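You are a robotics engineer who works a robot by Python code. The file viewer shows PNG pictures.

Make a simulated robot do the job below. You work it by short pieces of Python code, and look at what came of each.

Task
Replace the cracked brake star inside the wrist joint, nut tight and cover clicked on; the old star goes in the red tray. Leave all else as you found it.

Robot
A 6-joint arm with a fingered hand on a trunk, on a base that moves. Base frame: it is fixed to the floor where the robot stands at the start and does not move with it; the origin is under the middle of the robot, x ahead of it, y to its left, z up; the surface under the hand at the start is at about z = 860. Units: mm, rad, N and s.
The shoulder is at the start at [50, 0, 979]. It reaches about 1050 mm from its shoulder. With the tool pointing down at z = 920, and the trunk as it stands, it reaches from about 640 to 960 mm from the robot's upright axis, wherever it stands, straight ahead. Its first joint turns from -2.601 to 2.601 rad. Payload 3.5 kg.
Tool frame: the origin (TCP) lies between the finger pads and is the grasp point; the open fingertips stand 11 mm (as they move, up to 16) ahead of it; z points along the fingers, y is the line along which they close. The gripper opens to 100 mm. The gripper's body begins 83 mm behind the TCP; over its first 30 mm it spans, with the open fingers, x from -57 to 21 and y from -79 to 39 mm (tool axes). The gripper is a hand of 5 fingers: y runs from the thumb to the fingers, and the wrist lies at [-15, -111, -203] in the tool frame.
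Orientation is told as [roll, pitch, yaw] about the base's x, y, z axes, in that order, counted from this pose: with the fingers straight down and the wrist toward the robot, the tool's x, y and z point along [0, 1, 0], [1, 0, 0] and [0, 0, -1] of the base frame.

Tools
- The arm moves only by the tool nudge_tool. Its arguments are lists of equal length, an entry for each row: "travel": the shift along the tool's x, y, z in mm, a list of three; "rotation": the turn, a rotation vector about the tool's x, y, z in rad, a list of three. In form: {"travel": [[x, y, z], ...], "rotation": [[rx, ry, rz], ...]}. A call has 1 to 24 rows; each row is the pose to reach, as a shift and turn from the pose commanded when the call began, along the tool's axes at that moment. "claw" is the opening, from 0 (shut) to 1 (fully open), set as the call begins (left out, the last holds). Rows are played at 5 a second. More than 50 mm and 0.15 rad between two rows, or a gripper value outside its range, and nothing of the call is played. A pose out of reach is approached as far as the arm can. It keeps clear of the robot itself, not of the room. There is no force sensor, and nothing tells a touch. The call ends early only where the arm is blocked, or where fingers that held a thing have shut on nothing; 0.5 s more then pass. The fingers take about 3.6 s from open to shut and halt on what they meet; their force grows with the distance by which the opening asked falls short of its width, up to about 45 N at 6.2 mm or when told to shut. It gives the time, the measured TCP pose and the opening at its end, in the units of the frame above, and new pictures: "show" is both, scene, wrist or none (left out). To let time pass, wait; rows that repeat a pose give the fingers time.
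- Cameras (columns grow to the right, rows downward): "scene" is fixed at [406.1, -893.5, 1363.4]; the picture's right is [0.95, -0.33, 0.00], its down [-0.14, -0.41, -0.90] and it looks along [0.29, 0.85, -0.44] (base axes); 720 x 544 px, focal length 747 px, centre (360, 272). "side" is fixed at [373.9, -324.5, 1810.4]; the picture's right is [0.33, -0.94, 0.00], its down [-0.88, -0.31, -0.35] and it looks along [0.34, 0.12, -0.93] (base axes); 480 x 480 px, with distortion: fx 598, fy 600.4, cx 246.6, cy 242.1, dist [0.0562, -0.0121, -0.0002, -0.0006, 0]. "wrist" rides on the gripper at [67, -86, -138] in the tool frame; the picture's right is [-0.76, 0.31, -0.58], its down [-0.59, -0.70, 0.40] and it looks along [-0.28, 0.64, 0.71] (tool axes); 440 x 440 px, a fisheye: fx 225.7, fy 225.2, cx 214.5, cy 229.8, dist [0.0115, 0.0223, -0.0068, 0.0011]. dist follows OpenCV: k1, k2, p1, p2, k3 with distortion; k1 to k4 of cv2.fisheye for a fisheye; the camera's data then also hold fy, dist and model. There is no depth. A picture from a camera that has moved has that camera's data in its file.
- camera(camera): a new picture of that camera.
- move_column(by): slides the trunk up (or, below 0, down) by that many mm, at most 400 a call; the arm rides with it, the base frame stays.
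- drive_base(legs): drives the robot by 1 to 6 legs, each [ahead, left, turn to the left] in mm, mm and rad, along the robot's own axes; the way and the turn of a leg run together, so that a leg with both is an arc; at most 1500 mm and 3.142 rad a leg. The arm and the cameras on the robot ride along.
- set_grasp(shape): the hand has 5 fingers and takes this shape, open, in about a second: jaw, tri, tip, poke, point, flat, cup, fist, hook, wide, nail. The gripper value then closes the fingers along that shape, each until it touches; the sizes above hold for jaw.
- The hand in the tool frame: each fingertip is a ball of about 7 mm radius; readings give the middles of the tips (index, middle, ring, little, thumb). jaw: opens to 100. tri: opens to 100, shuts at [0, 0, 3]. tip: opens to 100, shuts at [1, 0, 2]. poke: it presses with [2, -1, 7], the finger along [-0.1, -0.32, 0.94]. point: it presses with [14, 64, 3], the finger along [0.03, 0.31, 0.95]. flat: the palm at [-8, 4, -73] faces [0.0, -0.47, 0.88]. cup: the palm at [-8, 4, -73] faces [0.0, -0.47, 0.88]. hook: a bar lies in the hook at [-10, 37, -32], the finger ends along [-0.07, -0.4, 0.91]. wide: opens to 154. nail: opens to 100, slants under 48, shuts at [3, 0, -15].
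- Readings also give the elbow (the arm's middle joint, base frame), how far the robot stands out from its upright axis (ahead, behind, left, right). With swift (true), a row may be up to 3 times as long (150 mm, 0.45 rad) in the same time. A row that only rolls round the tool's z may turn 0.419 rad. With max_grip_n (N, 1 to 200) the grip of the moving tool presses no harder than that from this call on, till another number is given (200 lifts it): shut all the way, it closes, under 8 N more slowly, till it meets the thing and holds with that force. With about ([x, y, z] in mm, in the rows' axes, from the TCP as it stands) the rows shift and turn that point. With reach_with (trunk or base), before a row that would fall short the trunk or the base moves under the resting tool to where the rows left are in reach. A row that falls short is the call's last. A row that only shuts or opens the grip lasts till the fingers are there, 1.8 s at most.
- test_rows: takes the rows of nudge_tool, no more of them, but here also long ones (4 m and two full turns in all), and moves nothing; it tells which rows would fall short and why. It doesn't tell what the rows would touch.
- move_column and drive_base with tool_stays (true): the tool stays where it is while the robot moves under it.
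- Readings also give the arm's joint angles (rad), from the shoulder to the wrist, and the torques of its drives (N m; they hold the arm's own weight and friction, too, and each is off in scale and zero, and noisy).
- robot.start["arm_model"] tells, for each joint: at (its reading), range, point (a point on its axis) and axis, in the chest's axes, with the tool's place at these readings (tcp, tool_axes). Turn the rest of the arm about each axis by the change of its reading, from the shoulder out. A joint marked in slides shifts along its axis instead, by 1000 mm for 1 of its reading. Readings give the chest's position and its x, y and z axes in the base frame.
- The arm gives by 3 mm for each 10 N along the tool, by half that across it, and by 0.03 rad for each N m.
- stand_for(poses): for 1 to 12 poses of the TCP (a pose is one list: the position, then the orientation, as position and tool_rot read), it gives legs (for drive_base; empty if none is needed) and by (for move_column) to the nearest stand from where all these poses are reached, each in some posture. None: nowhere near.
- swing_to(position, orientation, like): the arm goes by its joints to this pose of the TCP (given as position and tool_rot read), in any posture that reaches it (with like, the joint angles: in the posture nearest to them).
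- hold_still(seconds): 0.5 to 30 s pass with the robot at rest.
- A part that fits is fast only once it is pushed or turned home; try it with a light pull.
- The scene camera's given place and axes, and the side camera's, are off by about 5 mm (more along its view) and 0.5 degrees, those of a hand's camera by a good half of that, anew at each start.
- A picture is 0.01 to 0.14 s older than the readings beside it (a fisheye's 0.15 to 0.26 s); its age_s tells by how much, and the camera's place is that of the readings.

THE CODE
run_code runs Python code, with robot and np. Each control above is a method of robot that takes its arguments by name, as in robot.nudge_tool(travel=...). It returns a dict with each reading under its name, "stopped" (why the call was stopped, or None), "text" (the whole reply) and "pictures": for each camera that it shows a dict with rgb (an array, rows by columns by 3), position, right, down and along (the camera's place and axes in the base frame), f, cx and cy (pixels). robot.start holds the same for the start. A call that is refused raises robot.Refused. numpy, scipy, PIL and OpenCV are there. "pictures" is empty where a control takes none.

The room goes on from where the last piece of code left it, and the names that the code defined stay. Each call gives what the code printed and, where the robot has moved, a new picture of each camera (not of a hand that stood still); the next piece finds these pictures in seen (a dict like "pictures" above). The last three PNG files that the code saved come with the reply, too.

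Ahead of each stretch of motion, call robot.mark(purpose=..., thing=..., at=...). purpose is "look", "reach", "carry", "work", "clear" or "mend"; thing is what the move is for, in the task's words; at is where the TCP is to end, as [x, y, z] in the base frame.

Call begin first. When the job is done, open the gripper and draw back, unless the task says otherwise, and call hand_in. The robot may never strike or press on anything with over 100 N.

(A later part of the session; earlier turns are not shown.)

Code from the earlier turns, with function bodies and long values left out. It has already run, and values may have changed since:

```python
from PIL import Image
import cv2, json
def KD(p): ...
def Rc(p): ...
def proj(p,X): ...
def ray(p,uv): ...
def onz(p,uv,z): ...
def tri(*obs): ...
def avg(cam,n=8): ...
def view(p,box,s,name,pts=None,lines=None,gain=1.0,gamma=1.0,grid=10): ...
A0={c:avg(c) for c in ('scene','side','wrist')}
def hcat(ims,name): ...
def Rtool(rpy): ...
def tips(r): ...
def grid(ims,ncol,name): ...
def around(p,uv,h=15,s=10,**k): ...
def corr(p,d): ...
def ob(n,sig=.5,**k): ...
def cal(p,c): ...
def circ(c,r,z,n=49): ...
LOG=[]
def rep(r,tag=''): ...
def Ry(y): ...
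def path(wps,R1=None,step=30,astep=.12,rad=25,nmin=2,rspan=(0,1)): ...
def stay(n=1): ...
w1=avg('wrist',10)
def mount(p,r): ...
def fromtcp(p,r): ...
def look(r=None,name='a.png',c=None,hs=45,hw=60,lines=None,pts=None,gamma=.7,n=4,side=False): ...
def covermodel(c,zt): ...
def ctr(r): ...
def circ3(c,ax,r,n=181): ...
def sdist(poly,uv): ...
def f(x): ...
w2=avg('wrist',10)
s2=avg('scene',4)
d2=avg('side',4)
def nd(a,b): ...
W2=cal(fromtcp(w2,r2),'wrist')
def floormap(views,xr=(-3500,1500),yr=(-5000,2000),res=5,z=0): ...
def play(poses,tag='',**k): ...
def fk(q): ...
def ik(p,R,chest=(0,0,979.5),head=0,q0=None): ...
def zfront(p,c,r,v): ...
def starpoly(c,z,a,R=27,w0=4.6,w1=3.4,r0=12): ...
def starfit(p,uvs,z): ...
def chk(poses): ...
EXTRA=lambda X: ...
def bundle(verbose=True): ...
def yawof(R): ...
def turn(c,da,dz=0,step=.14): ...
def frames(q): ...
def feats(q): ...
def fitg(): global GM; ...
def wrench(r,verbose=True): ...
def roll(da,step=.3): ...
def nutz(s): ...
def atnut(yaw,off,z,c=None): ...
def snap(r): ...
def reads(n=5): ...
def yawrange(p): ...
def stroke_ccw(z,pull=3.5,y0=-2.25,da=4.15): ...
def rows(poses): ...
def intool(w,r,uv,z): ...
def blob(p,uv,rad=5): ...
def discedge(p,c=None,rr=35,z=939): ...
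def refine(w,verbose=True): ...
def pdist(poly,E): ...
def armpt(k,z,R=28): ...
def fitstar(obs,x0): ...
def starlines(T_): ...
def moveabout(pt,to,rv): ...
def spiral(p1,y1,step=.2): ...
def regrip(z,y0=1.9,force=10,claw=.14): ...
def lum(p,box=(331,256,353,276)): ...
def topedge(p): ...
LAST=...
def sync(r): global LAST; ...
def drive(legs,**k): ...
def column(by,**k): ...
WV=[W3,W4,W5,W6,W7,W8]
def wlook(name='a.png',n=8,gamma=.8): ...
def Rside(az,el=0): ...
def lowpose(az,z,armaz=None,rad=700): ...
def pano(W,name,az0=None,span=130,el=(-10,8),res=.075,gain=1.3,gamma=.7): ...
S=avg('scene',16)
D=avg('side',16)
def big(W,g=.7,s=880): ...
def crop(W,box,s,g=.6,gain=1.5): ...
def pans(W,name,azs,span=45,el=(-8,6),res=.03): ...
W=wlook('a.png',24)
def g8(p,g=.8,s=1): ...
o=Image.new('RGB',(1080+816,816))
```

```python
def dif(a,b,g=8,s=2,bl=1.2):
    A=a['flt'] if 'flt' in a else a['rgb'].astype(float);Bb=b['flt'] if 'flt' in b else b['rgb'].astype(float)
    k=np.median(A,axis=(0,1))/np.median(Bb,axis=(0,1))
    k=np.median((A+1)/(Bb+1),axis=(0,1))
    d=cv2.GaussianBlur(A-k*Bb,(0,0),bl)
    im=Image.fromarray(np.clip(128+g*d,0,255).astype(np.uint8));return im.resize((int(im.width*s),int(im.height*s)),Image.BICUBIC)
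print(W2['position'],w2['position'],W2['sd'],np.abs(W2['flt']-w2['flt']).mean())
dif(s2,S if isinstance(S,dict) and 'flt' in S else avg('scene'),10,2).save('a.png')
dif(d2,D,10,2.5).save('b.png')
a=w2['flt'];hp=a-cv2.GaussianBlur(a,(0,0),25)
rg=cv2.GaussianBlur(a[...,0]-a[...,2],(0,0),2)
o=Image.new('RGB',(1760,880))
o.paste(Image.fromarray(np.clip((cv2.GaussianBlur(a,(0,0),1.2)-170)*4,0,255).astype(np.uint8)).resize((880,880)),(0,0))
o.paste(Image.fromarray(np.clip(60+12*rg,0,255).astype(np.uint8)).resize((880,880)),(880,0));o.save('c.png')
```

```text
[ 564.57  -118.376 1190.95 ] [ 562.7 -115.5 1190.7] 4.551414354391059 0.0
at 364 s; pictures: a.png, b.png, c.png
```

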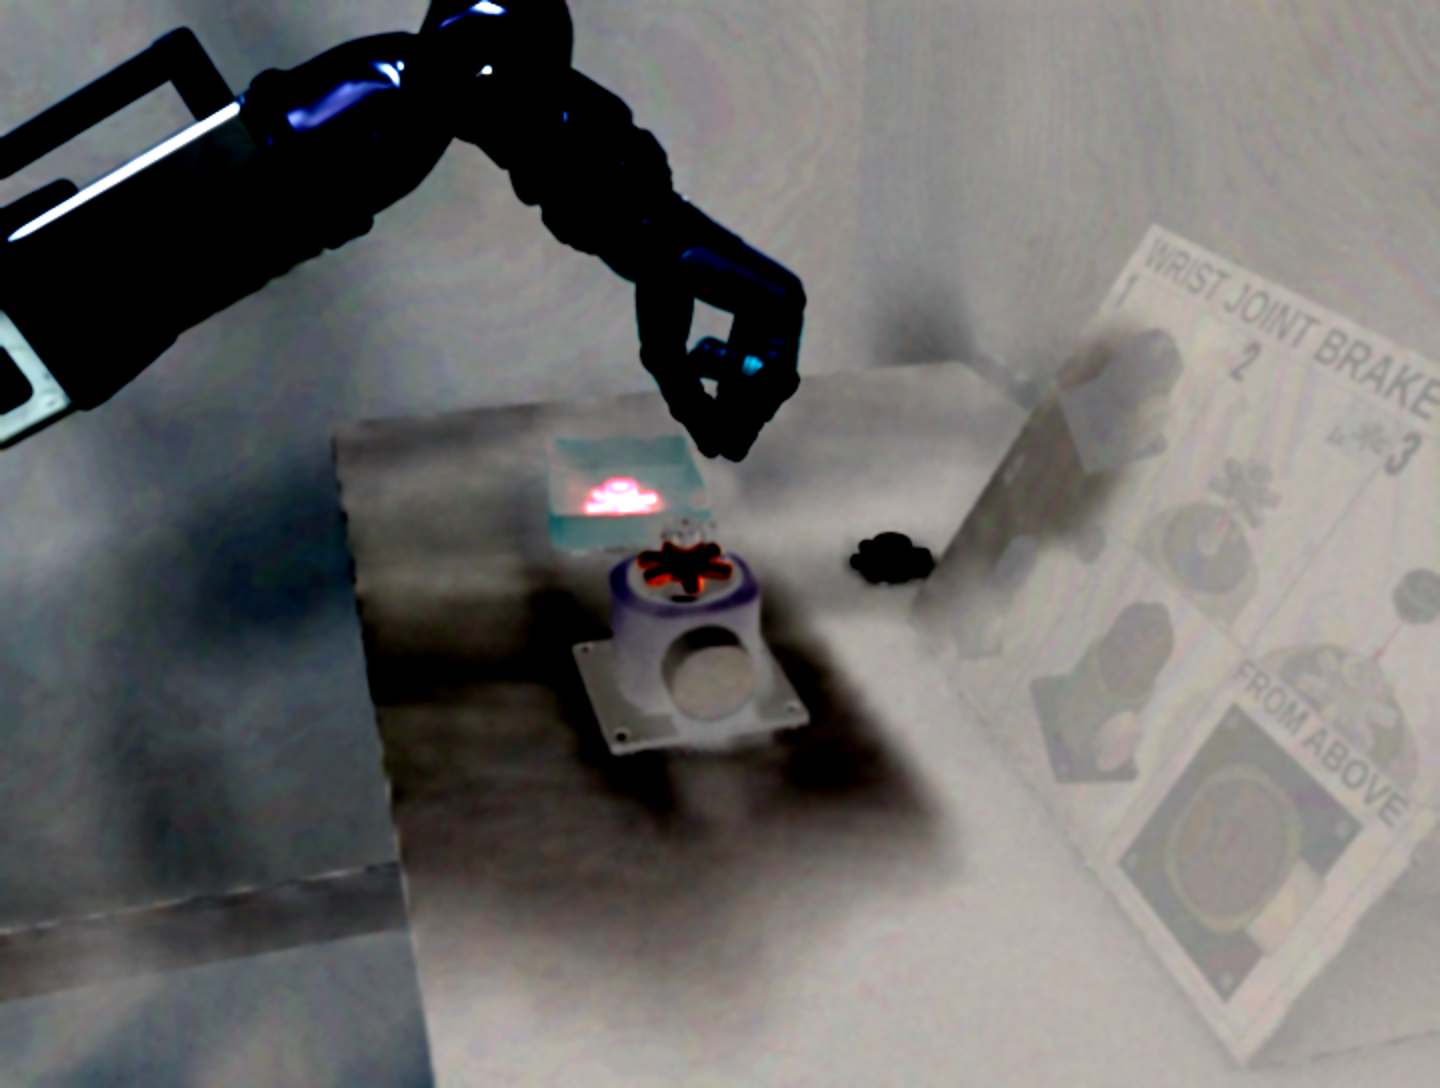

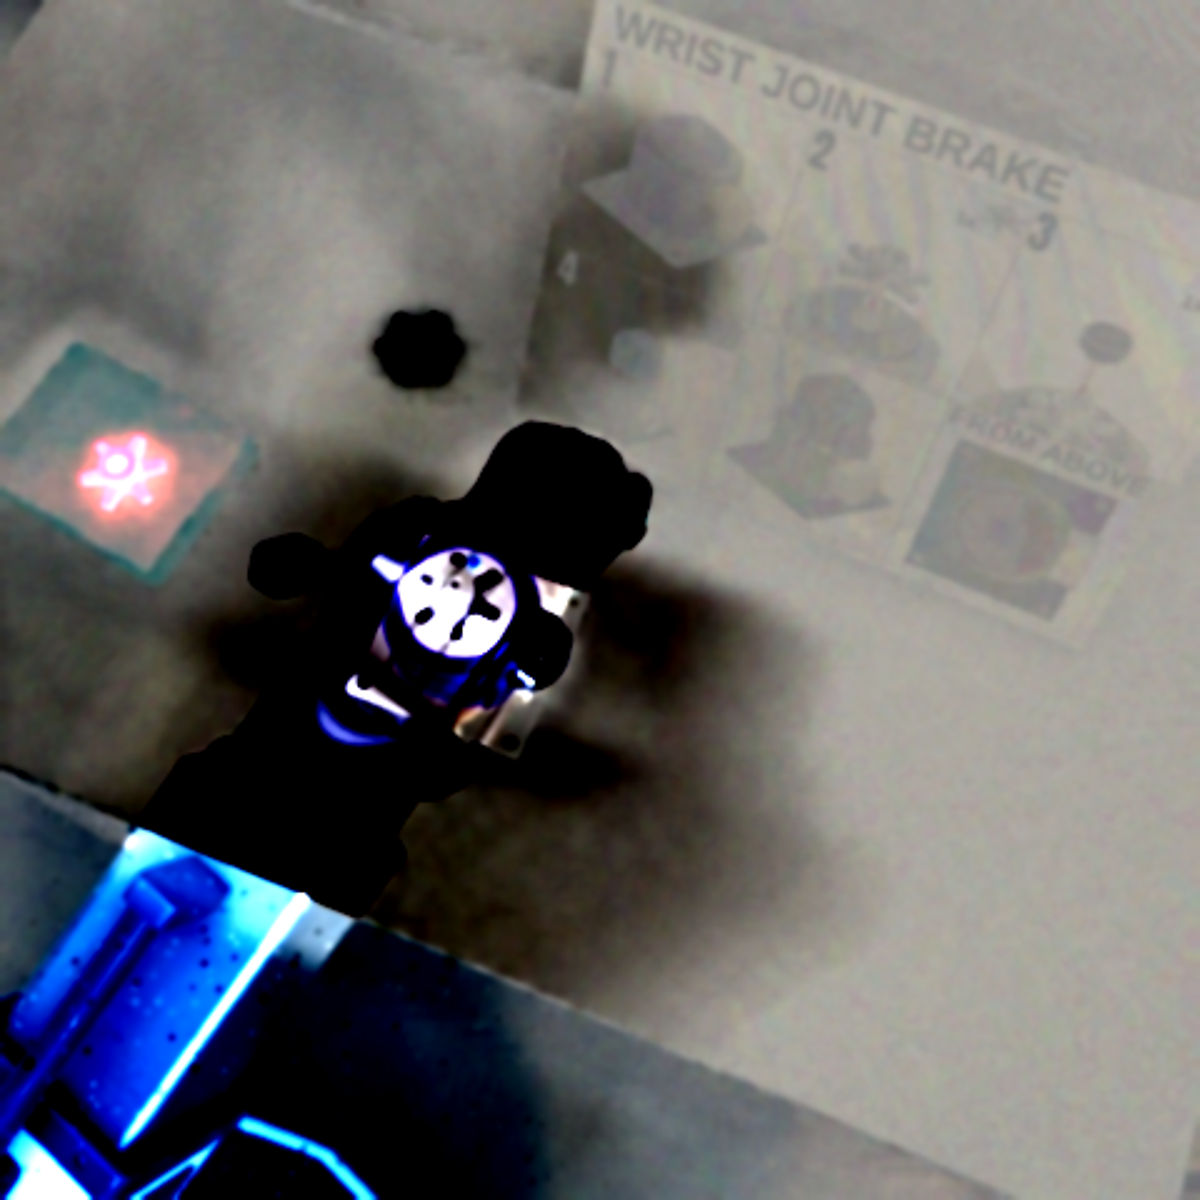

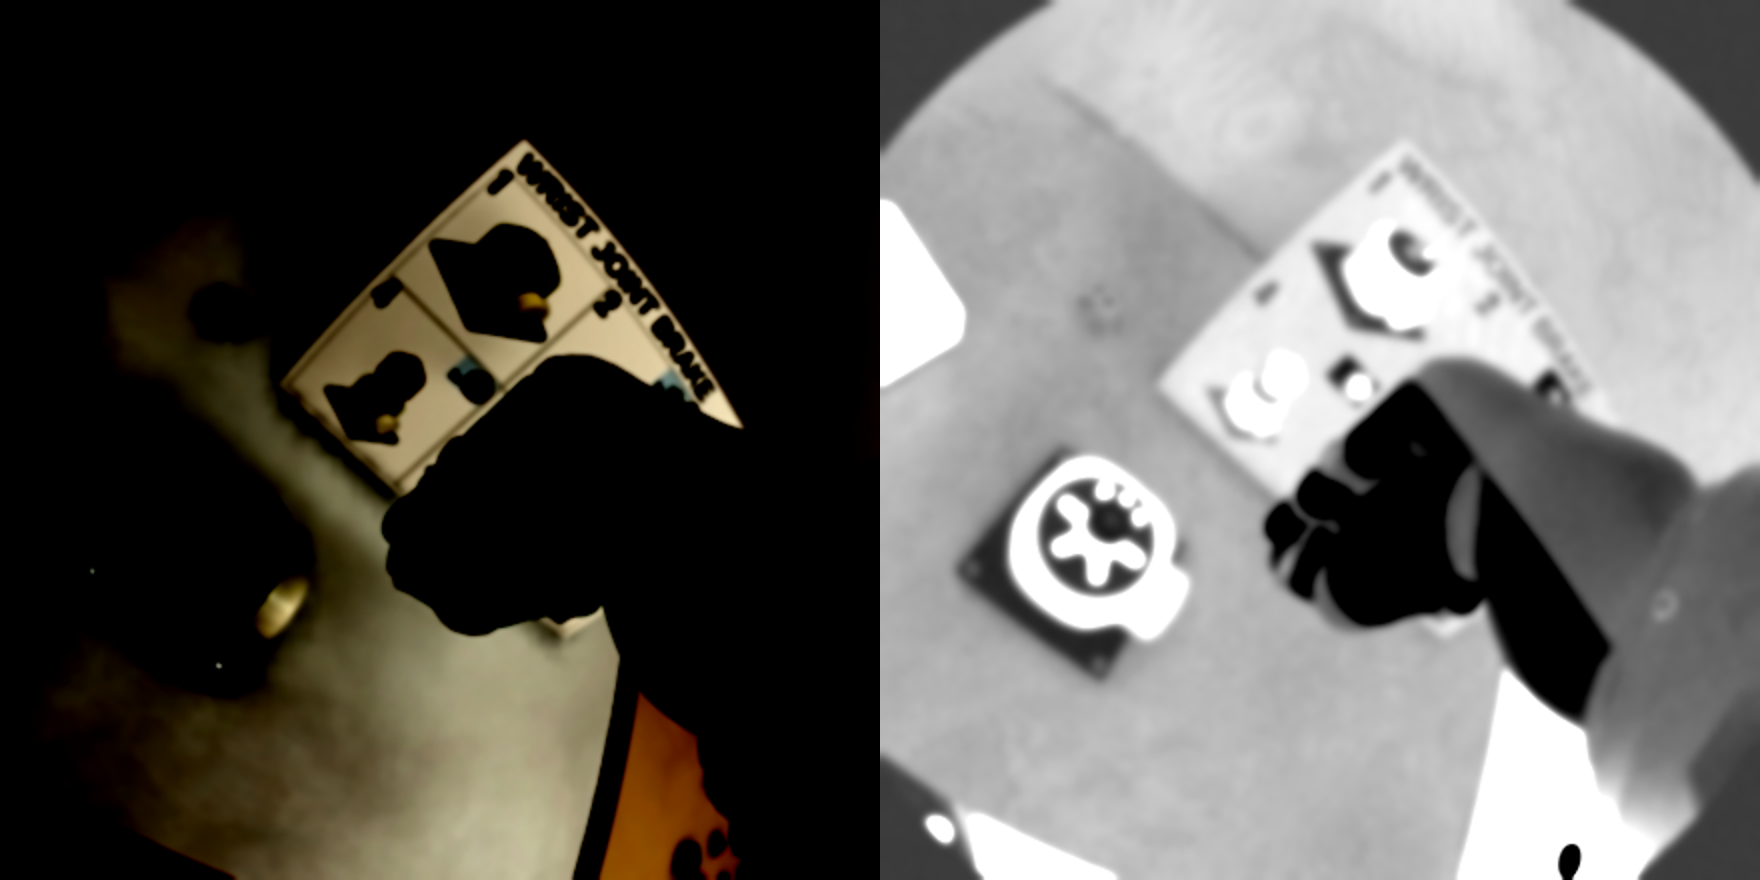

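```python
W7_=WV[7]
def pans2(W,name,azs,span=20,el=(-3,2),res=.0125,gain=2.2,gamma=.8):
    ims=[]
    for az in azs:
        pano(W,'/tmp/_p.bmp',az0=az,span=span,el=el,res=res,gain=gain,gamma=gamma);ims.append(Image.open('/tmp/_p.bmp').copy())
    o=Image.new('RGB',(ims[0].width,sum(i.height for i in ims)));y=0
    for i in ims:o.paste(i,(0,y));y+=i.height
    o.save(name)
pans2(W7_,'a.png',[-111,-127,-143,-159])
pano(WV[6],'b.png',az0=-130,span=70,el=(-25,10),res=.045,gain=1,gamma=.9)
pano(WV[0],'c.png',az0=-110,span=70,el=(-25,10),res=.045,gain=1,gamma=.9)
```

```text
at 364 s; pictures: a.png, b.png, c.png
```

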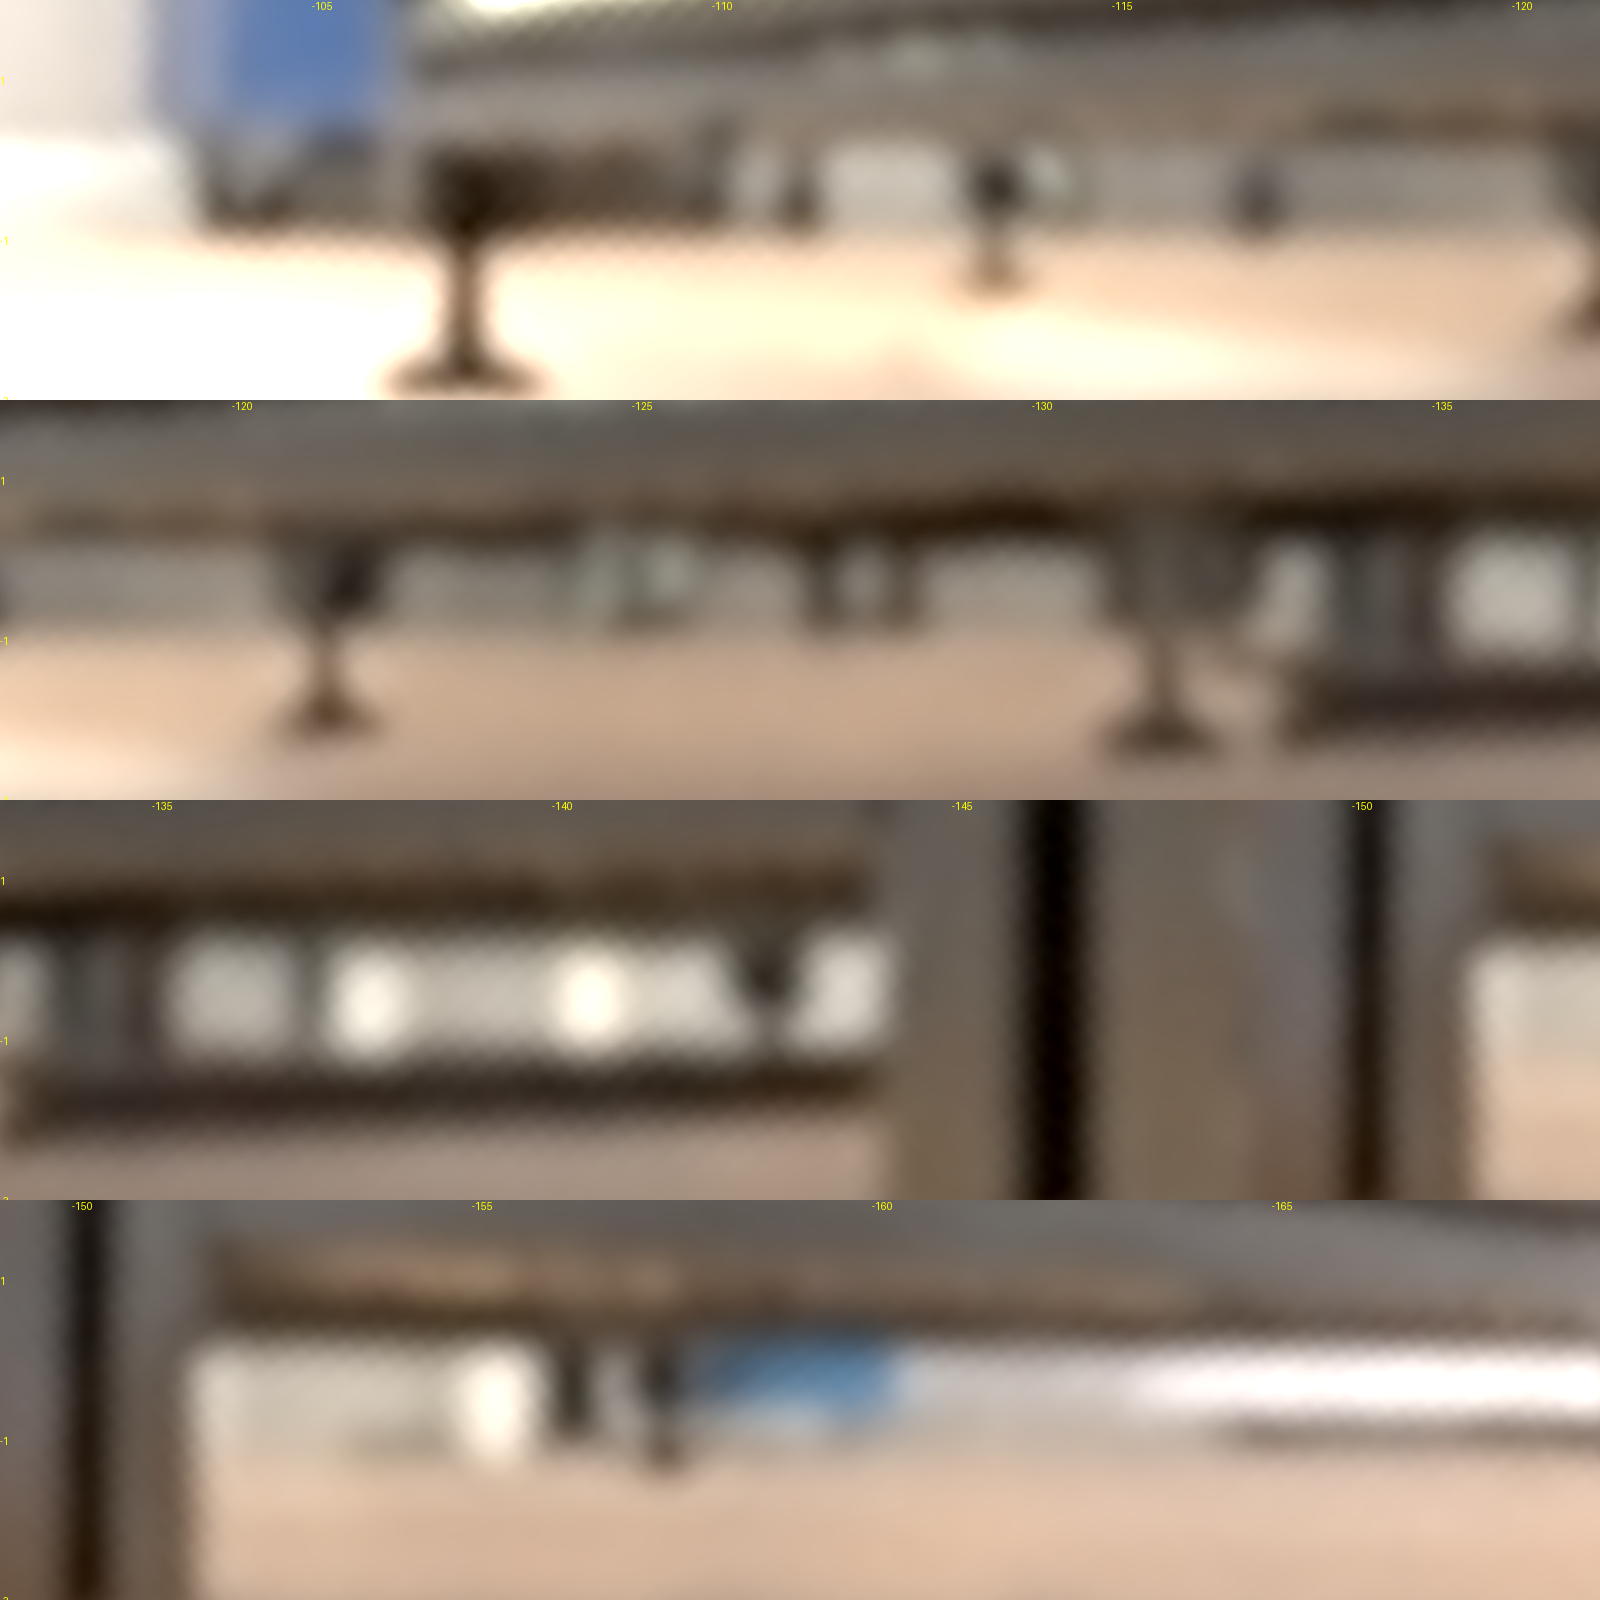

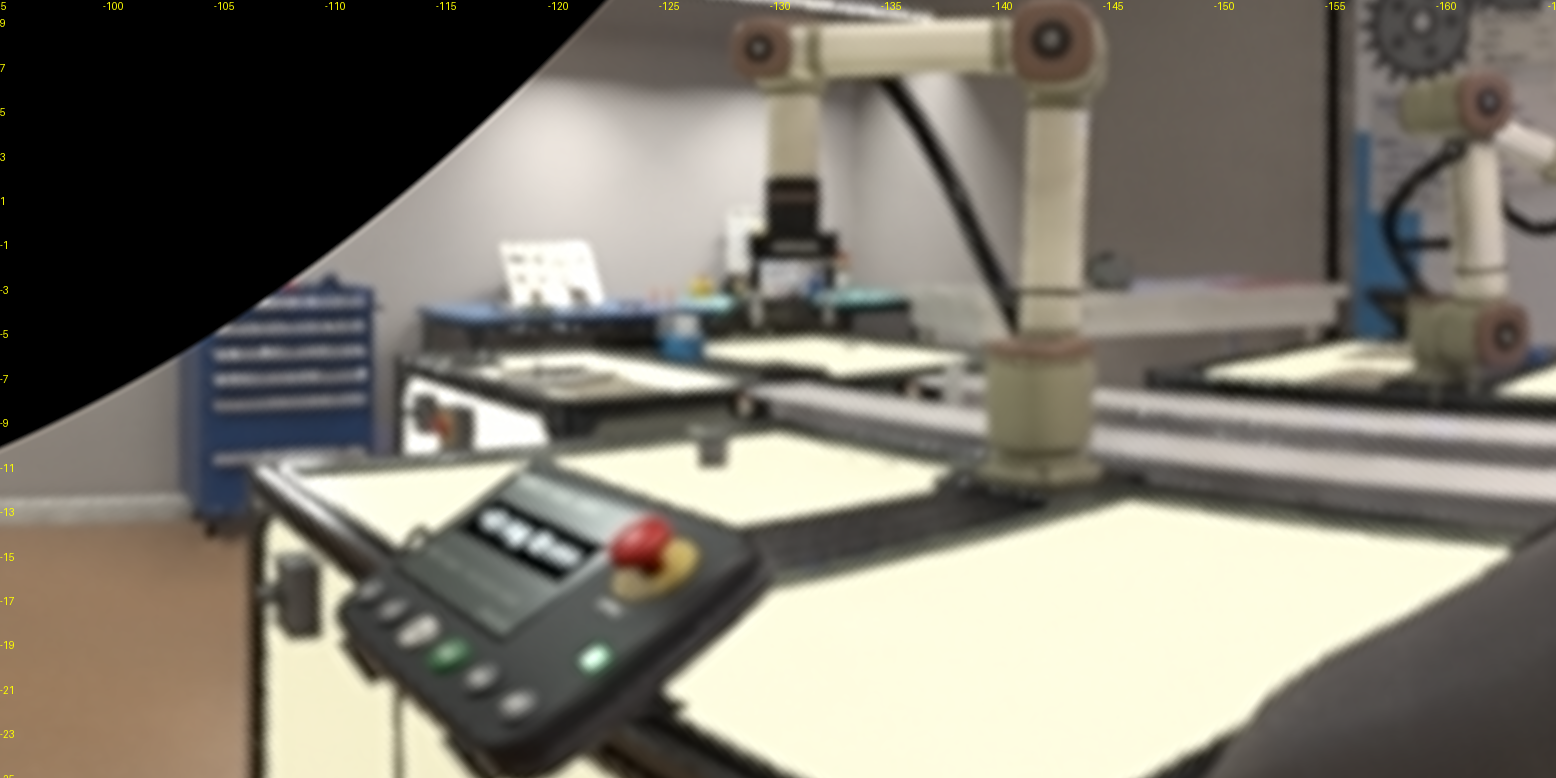

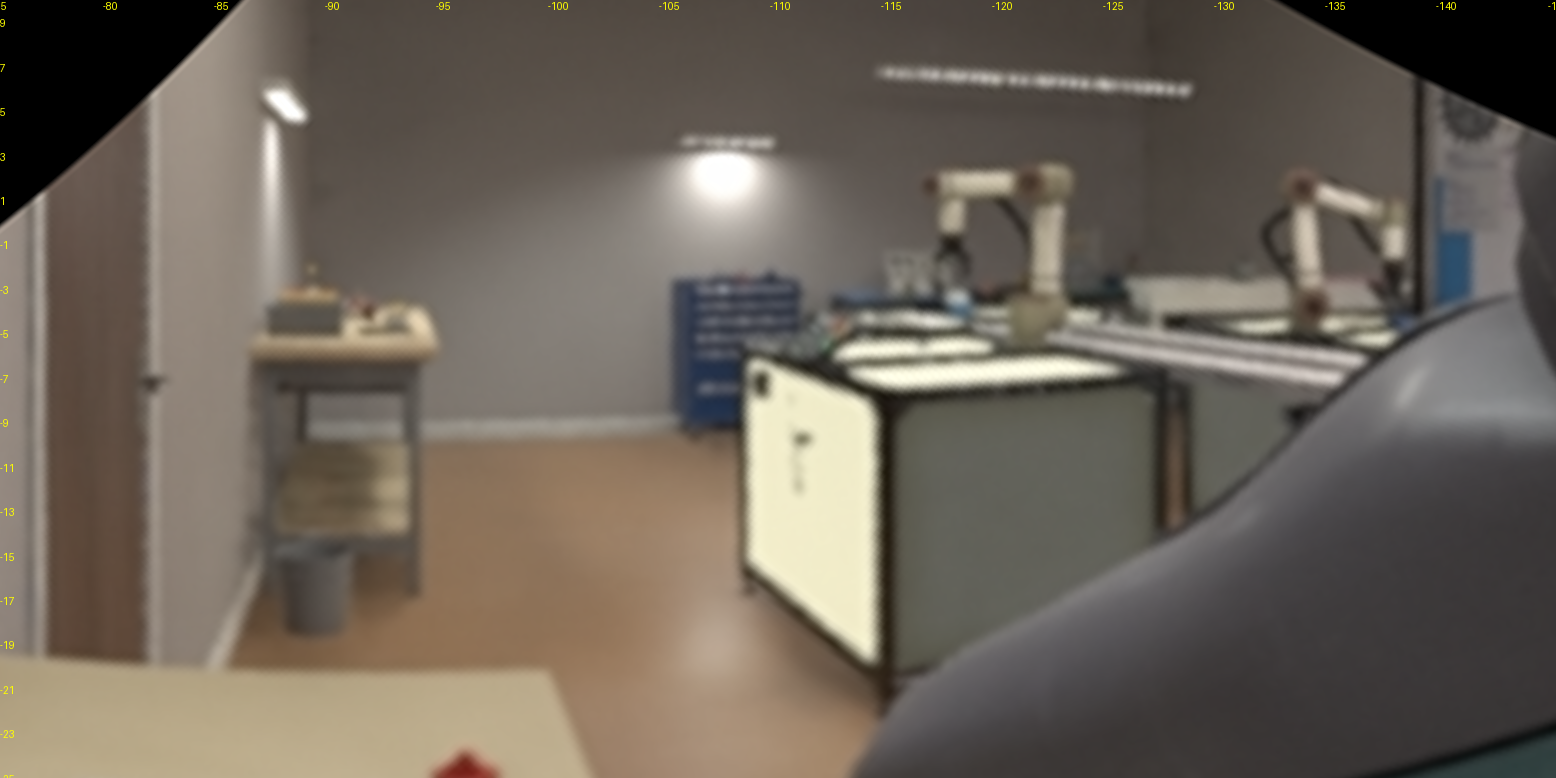

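```python
B=np.array(LAST['robot x, y, heading'])
a=(-1.60-B[2])%(2*np.pi);print(a)
robot.mark(purpose='mend',thing='cover',at=[-480,-6400,140])
r=drive([[0,0,float(a)]])
W=wlook('a.png',16)
az=np.degrees(np.arctan2(W['along'][1],W['along'][0]));print(az,W['position'])
pans2(W,'b.png',[-111,-127,-143,-159])
pans(W,'c.png',[az+43,az,az-43])
```

```text
1.9051853071795861
 t 368.7 stop None pos [-479.0, -3169.5, 140.9] err [0. 0. 0.] rot [-1.572, -0.001, -1.442] w 41.0
   tips [[8.9, 27.1, 4.4], [-9.2, 27.8, 4.4], [-24.0, -15.8, -41.4], [-33.3, -16.3, -48.7], [-0.3, -27.9, 2.4]]
   q [0.002, 1.07, 0.0, 0.304, -2.077, -0.846, 0.696] tau [0.43, 17.97, -0.27, -12.63, -0.8, -0.82, -0.12] chest [-232.6, -2299.1, 530.1]
   base [-230.6, -2297.4, -1.648] [941.0, 338.0, 310.0, 310.0]
-130.63546004445448 [ -352.128 -3066.444    75.984]
at 369 s; pictures: scene, wrist, side, a.png, b.png, c.png
```

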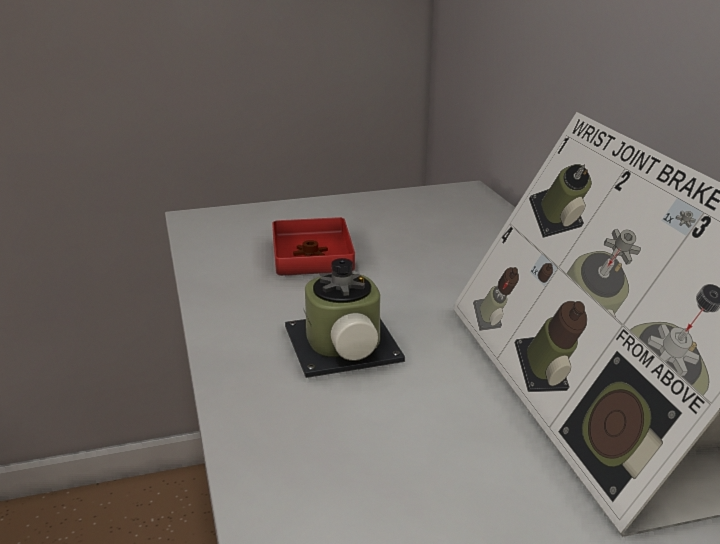

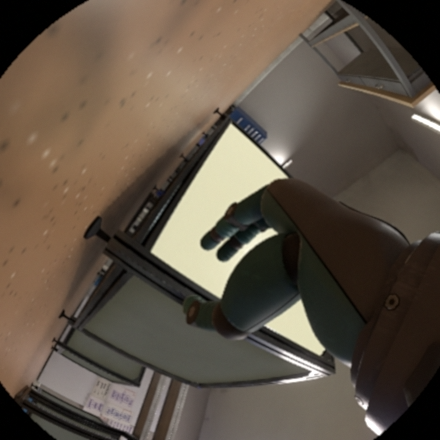

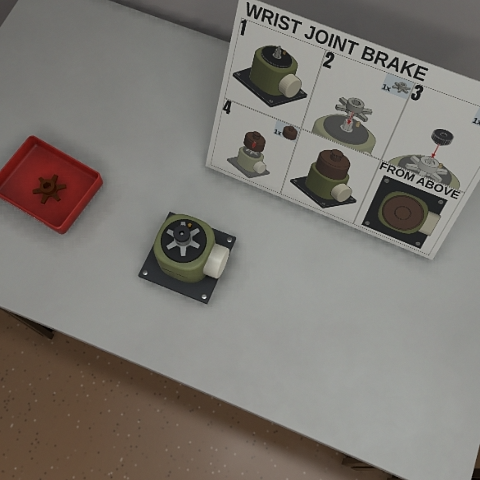

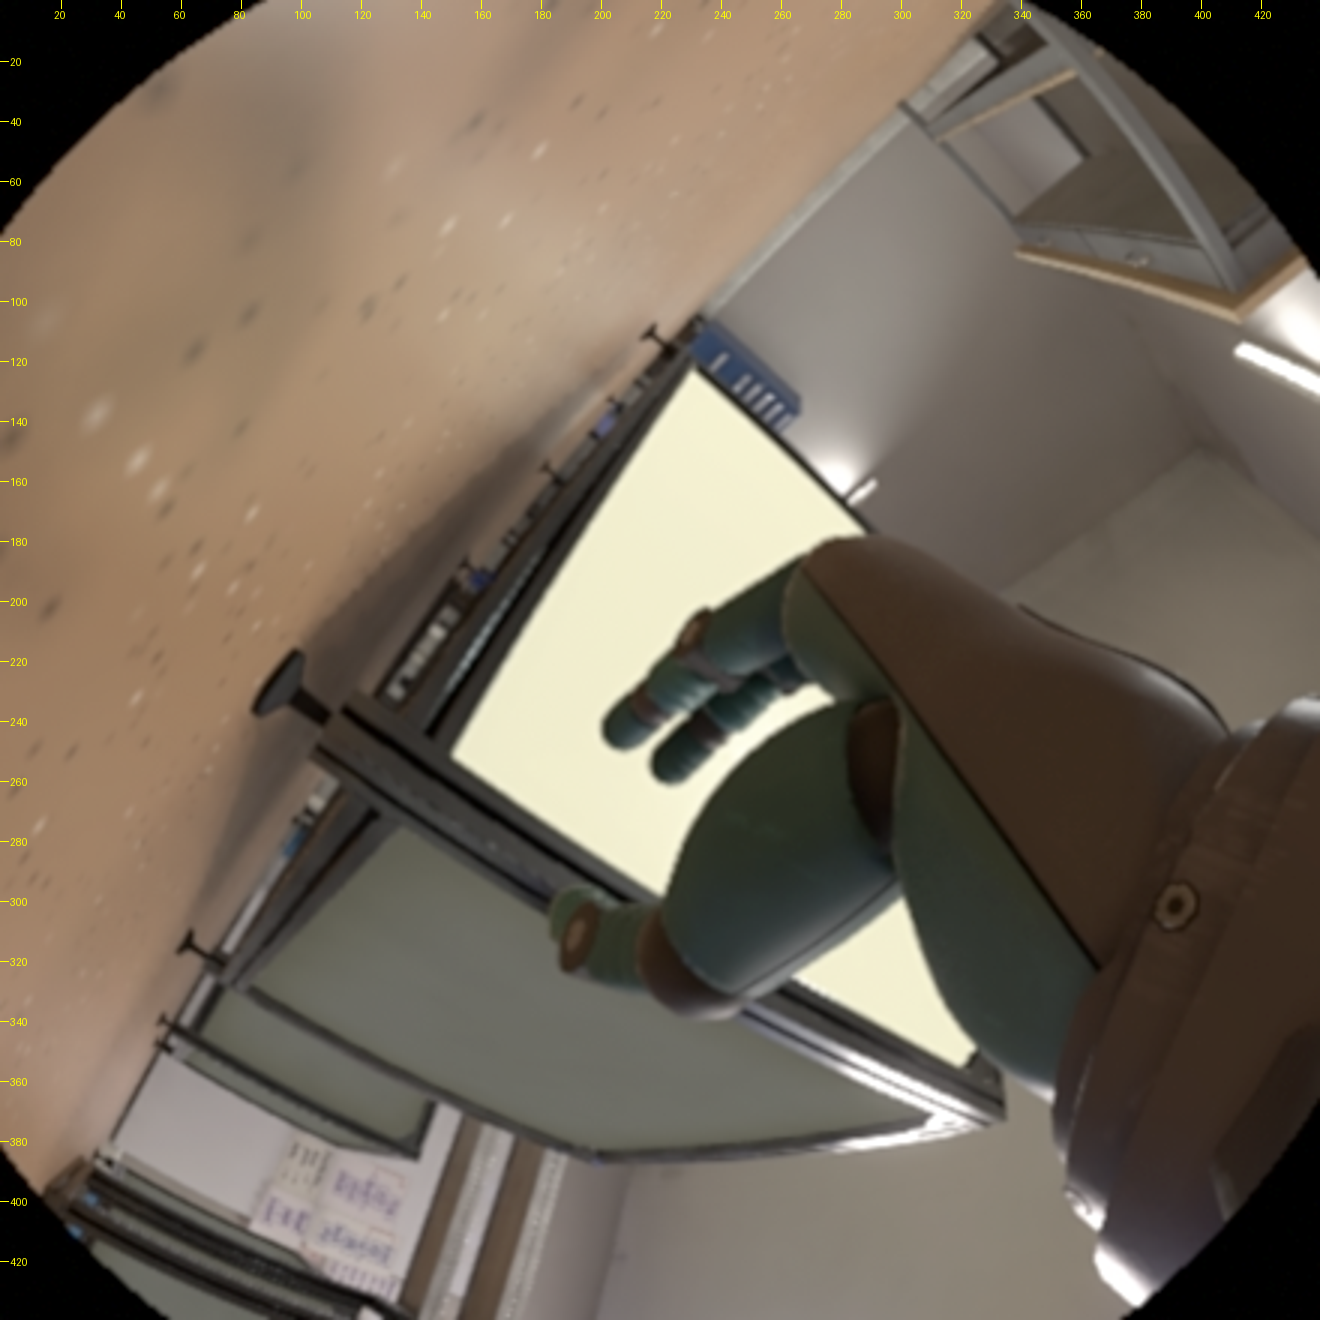

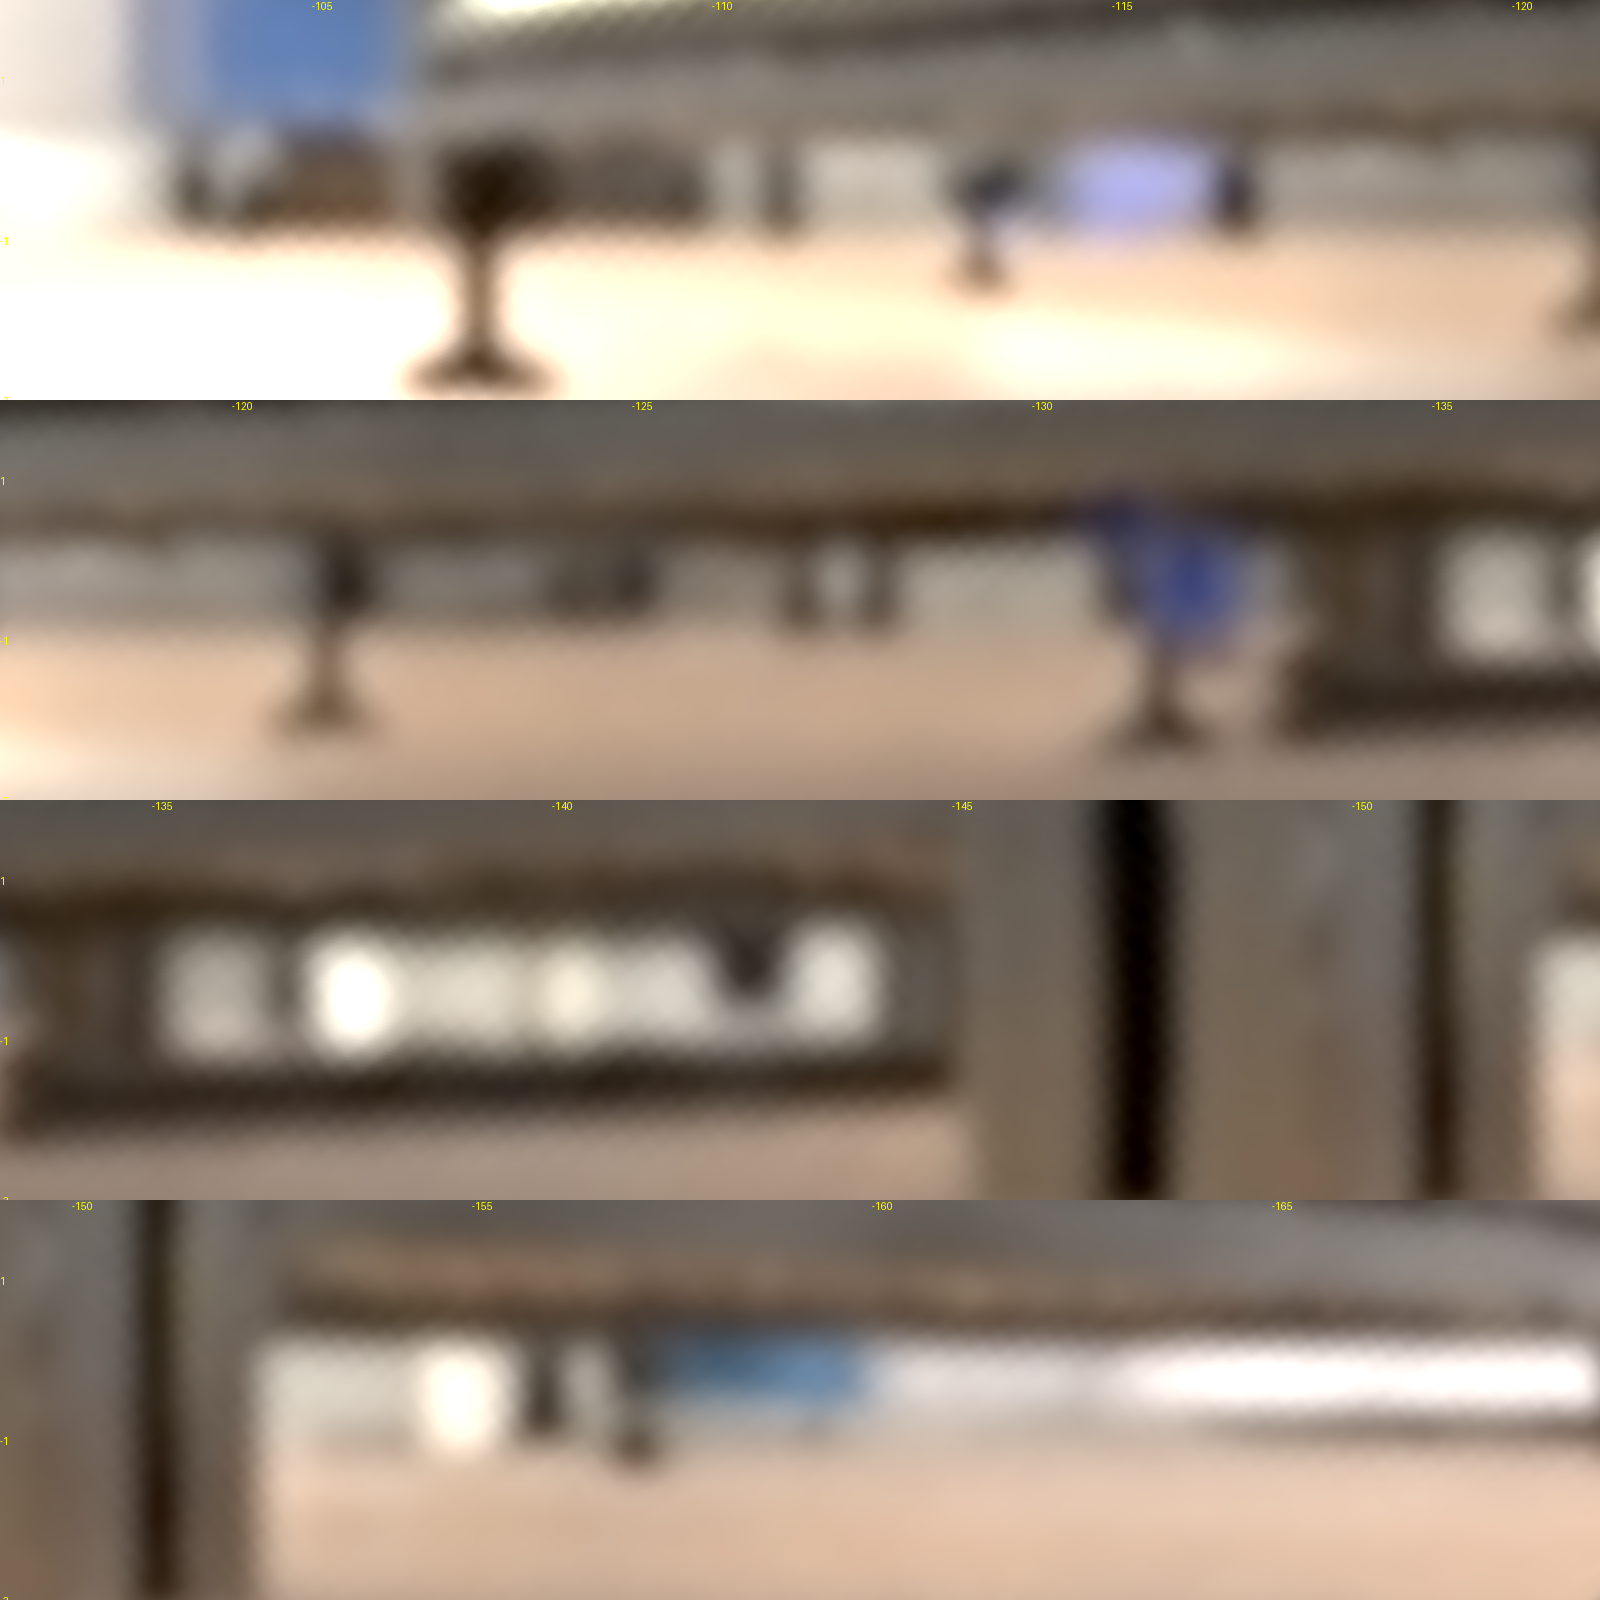

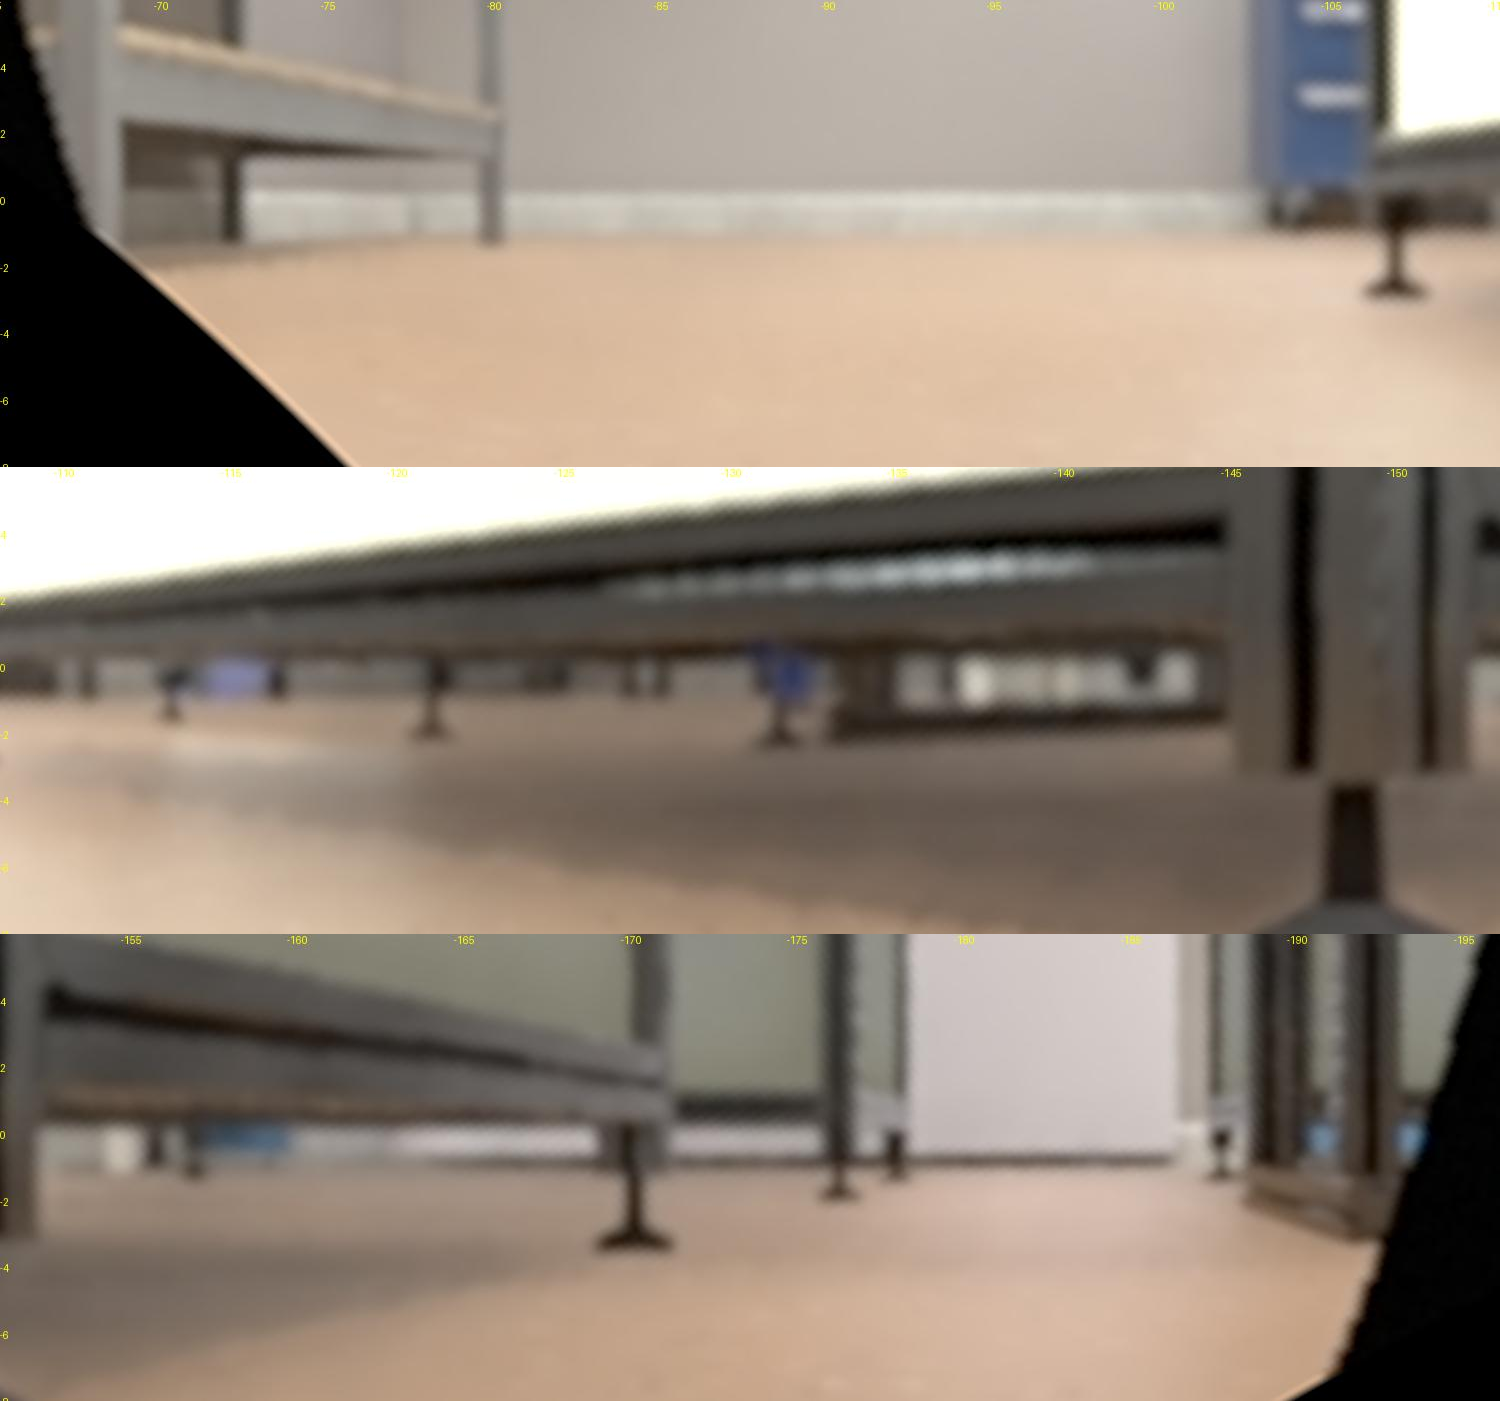

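```python
r=drive([[1500,130,0],[1500,60,0]])
W=wlook('a.png',16)
az=np.degrees(np.arctan2(W['along'][1],W['along'][0]));print(az,W['position'])
pans(W,'b.png',[az+43,az,az-43])
```

```text
Traceback (most recent call last):
  File "code84", line 1, in <module>
    r=drive([[1500,130,0],[1500,60,0]])
  File "code70", line 5, in drive
    r=robot.drive_base(legs=legs,**k);sync(r);rep(r);print('   base',r['robot x, y, heading'],r['stands out']);return r
Refused: leg 1 is longer than a leg can be; nothing moved
at 369 s; pictures: scene, wrist, side
```

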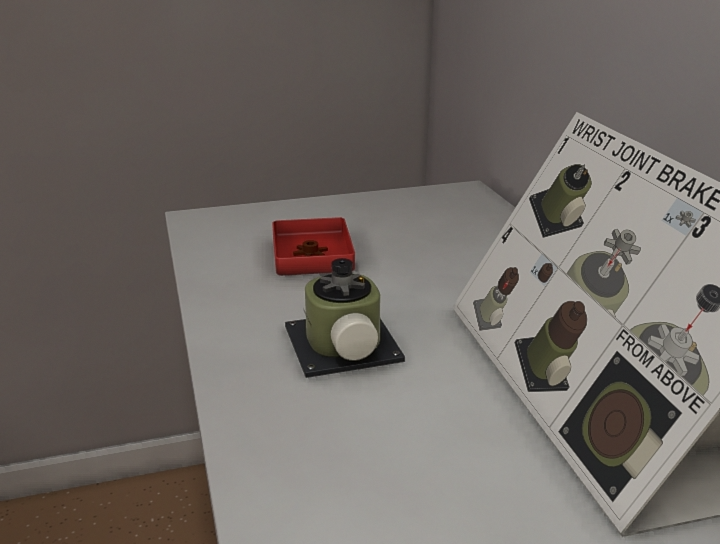

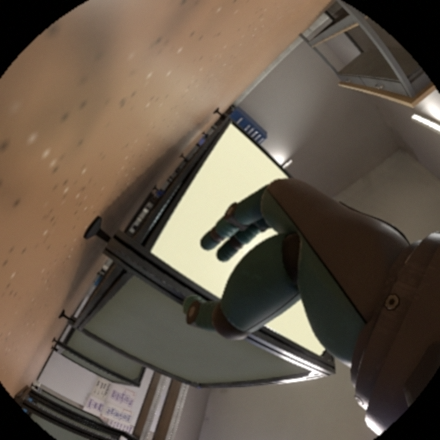

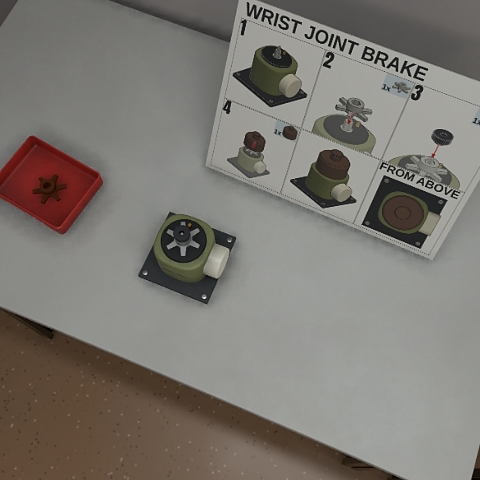

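```python
r=drive([[1490,130,0],[1490,60,0]])
W=wlook('a.png',16)
az=np.degrees(np.arctan2(W['along'][1],W['along'][0]));print(az,W['position'])
pans(W,'b.png',[az+43,az,az-43])
```

```text
t 383.0 stop None pos [-574.6, -6162.7, 141.1] err [0. 0. 0.] rot [-1.571, 0.0, -1.457] w 41.0
   tips [[8.9, 27.1, 4.4], [-9.2, 27.8, 4.4], [-24.0, -15.8, -41.4], [-33.3, -16.3, -48.7], [-0.3, -27.9, 2.4]]
   q [0.003, 1.07, 0.0, 0.304, -2.077, -0.846, 0.696] tau [-0.05, 17.72, -0.04, -13.02, -0.75, -0.82, -0.1] chest [-313.0, -5296.3, 530.4]
   base [-313.8, -5296.3, -1.67] [941.0, 349.0, 310.0, 310.0]
-131.4936065143809 [ -446.14  -6061.487    76.409]
at 383 s; pictures: scene, wrist, side, a.png, b.png
```

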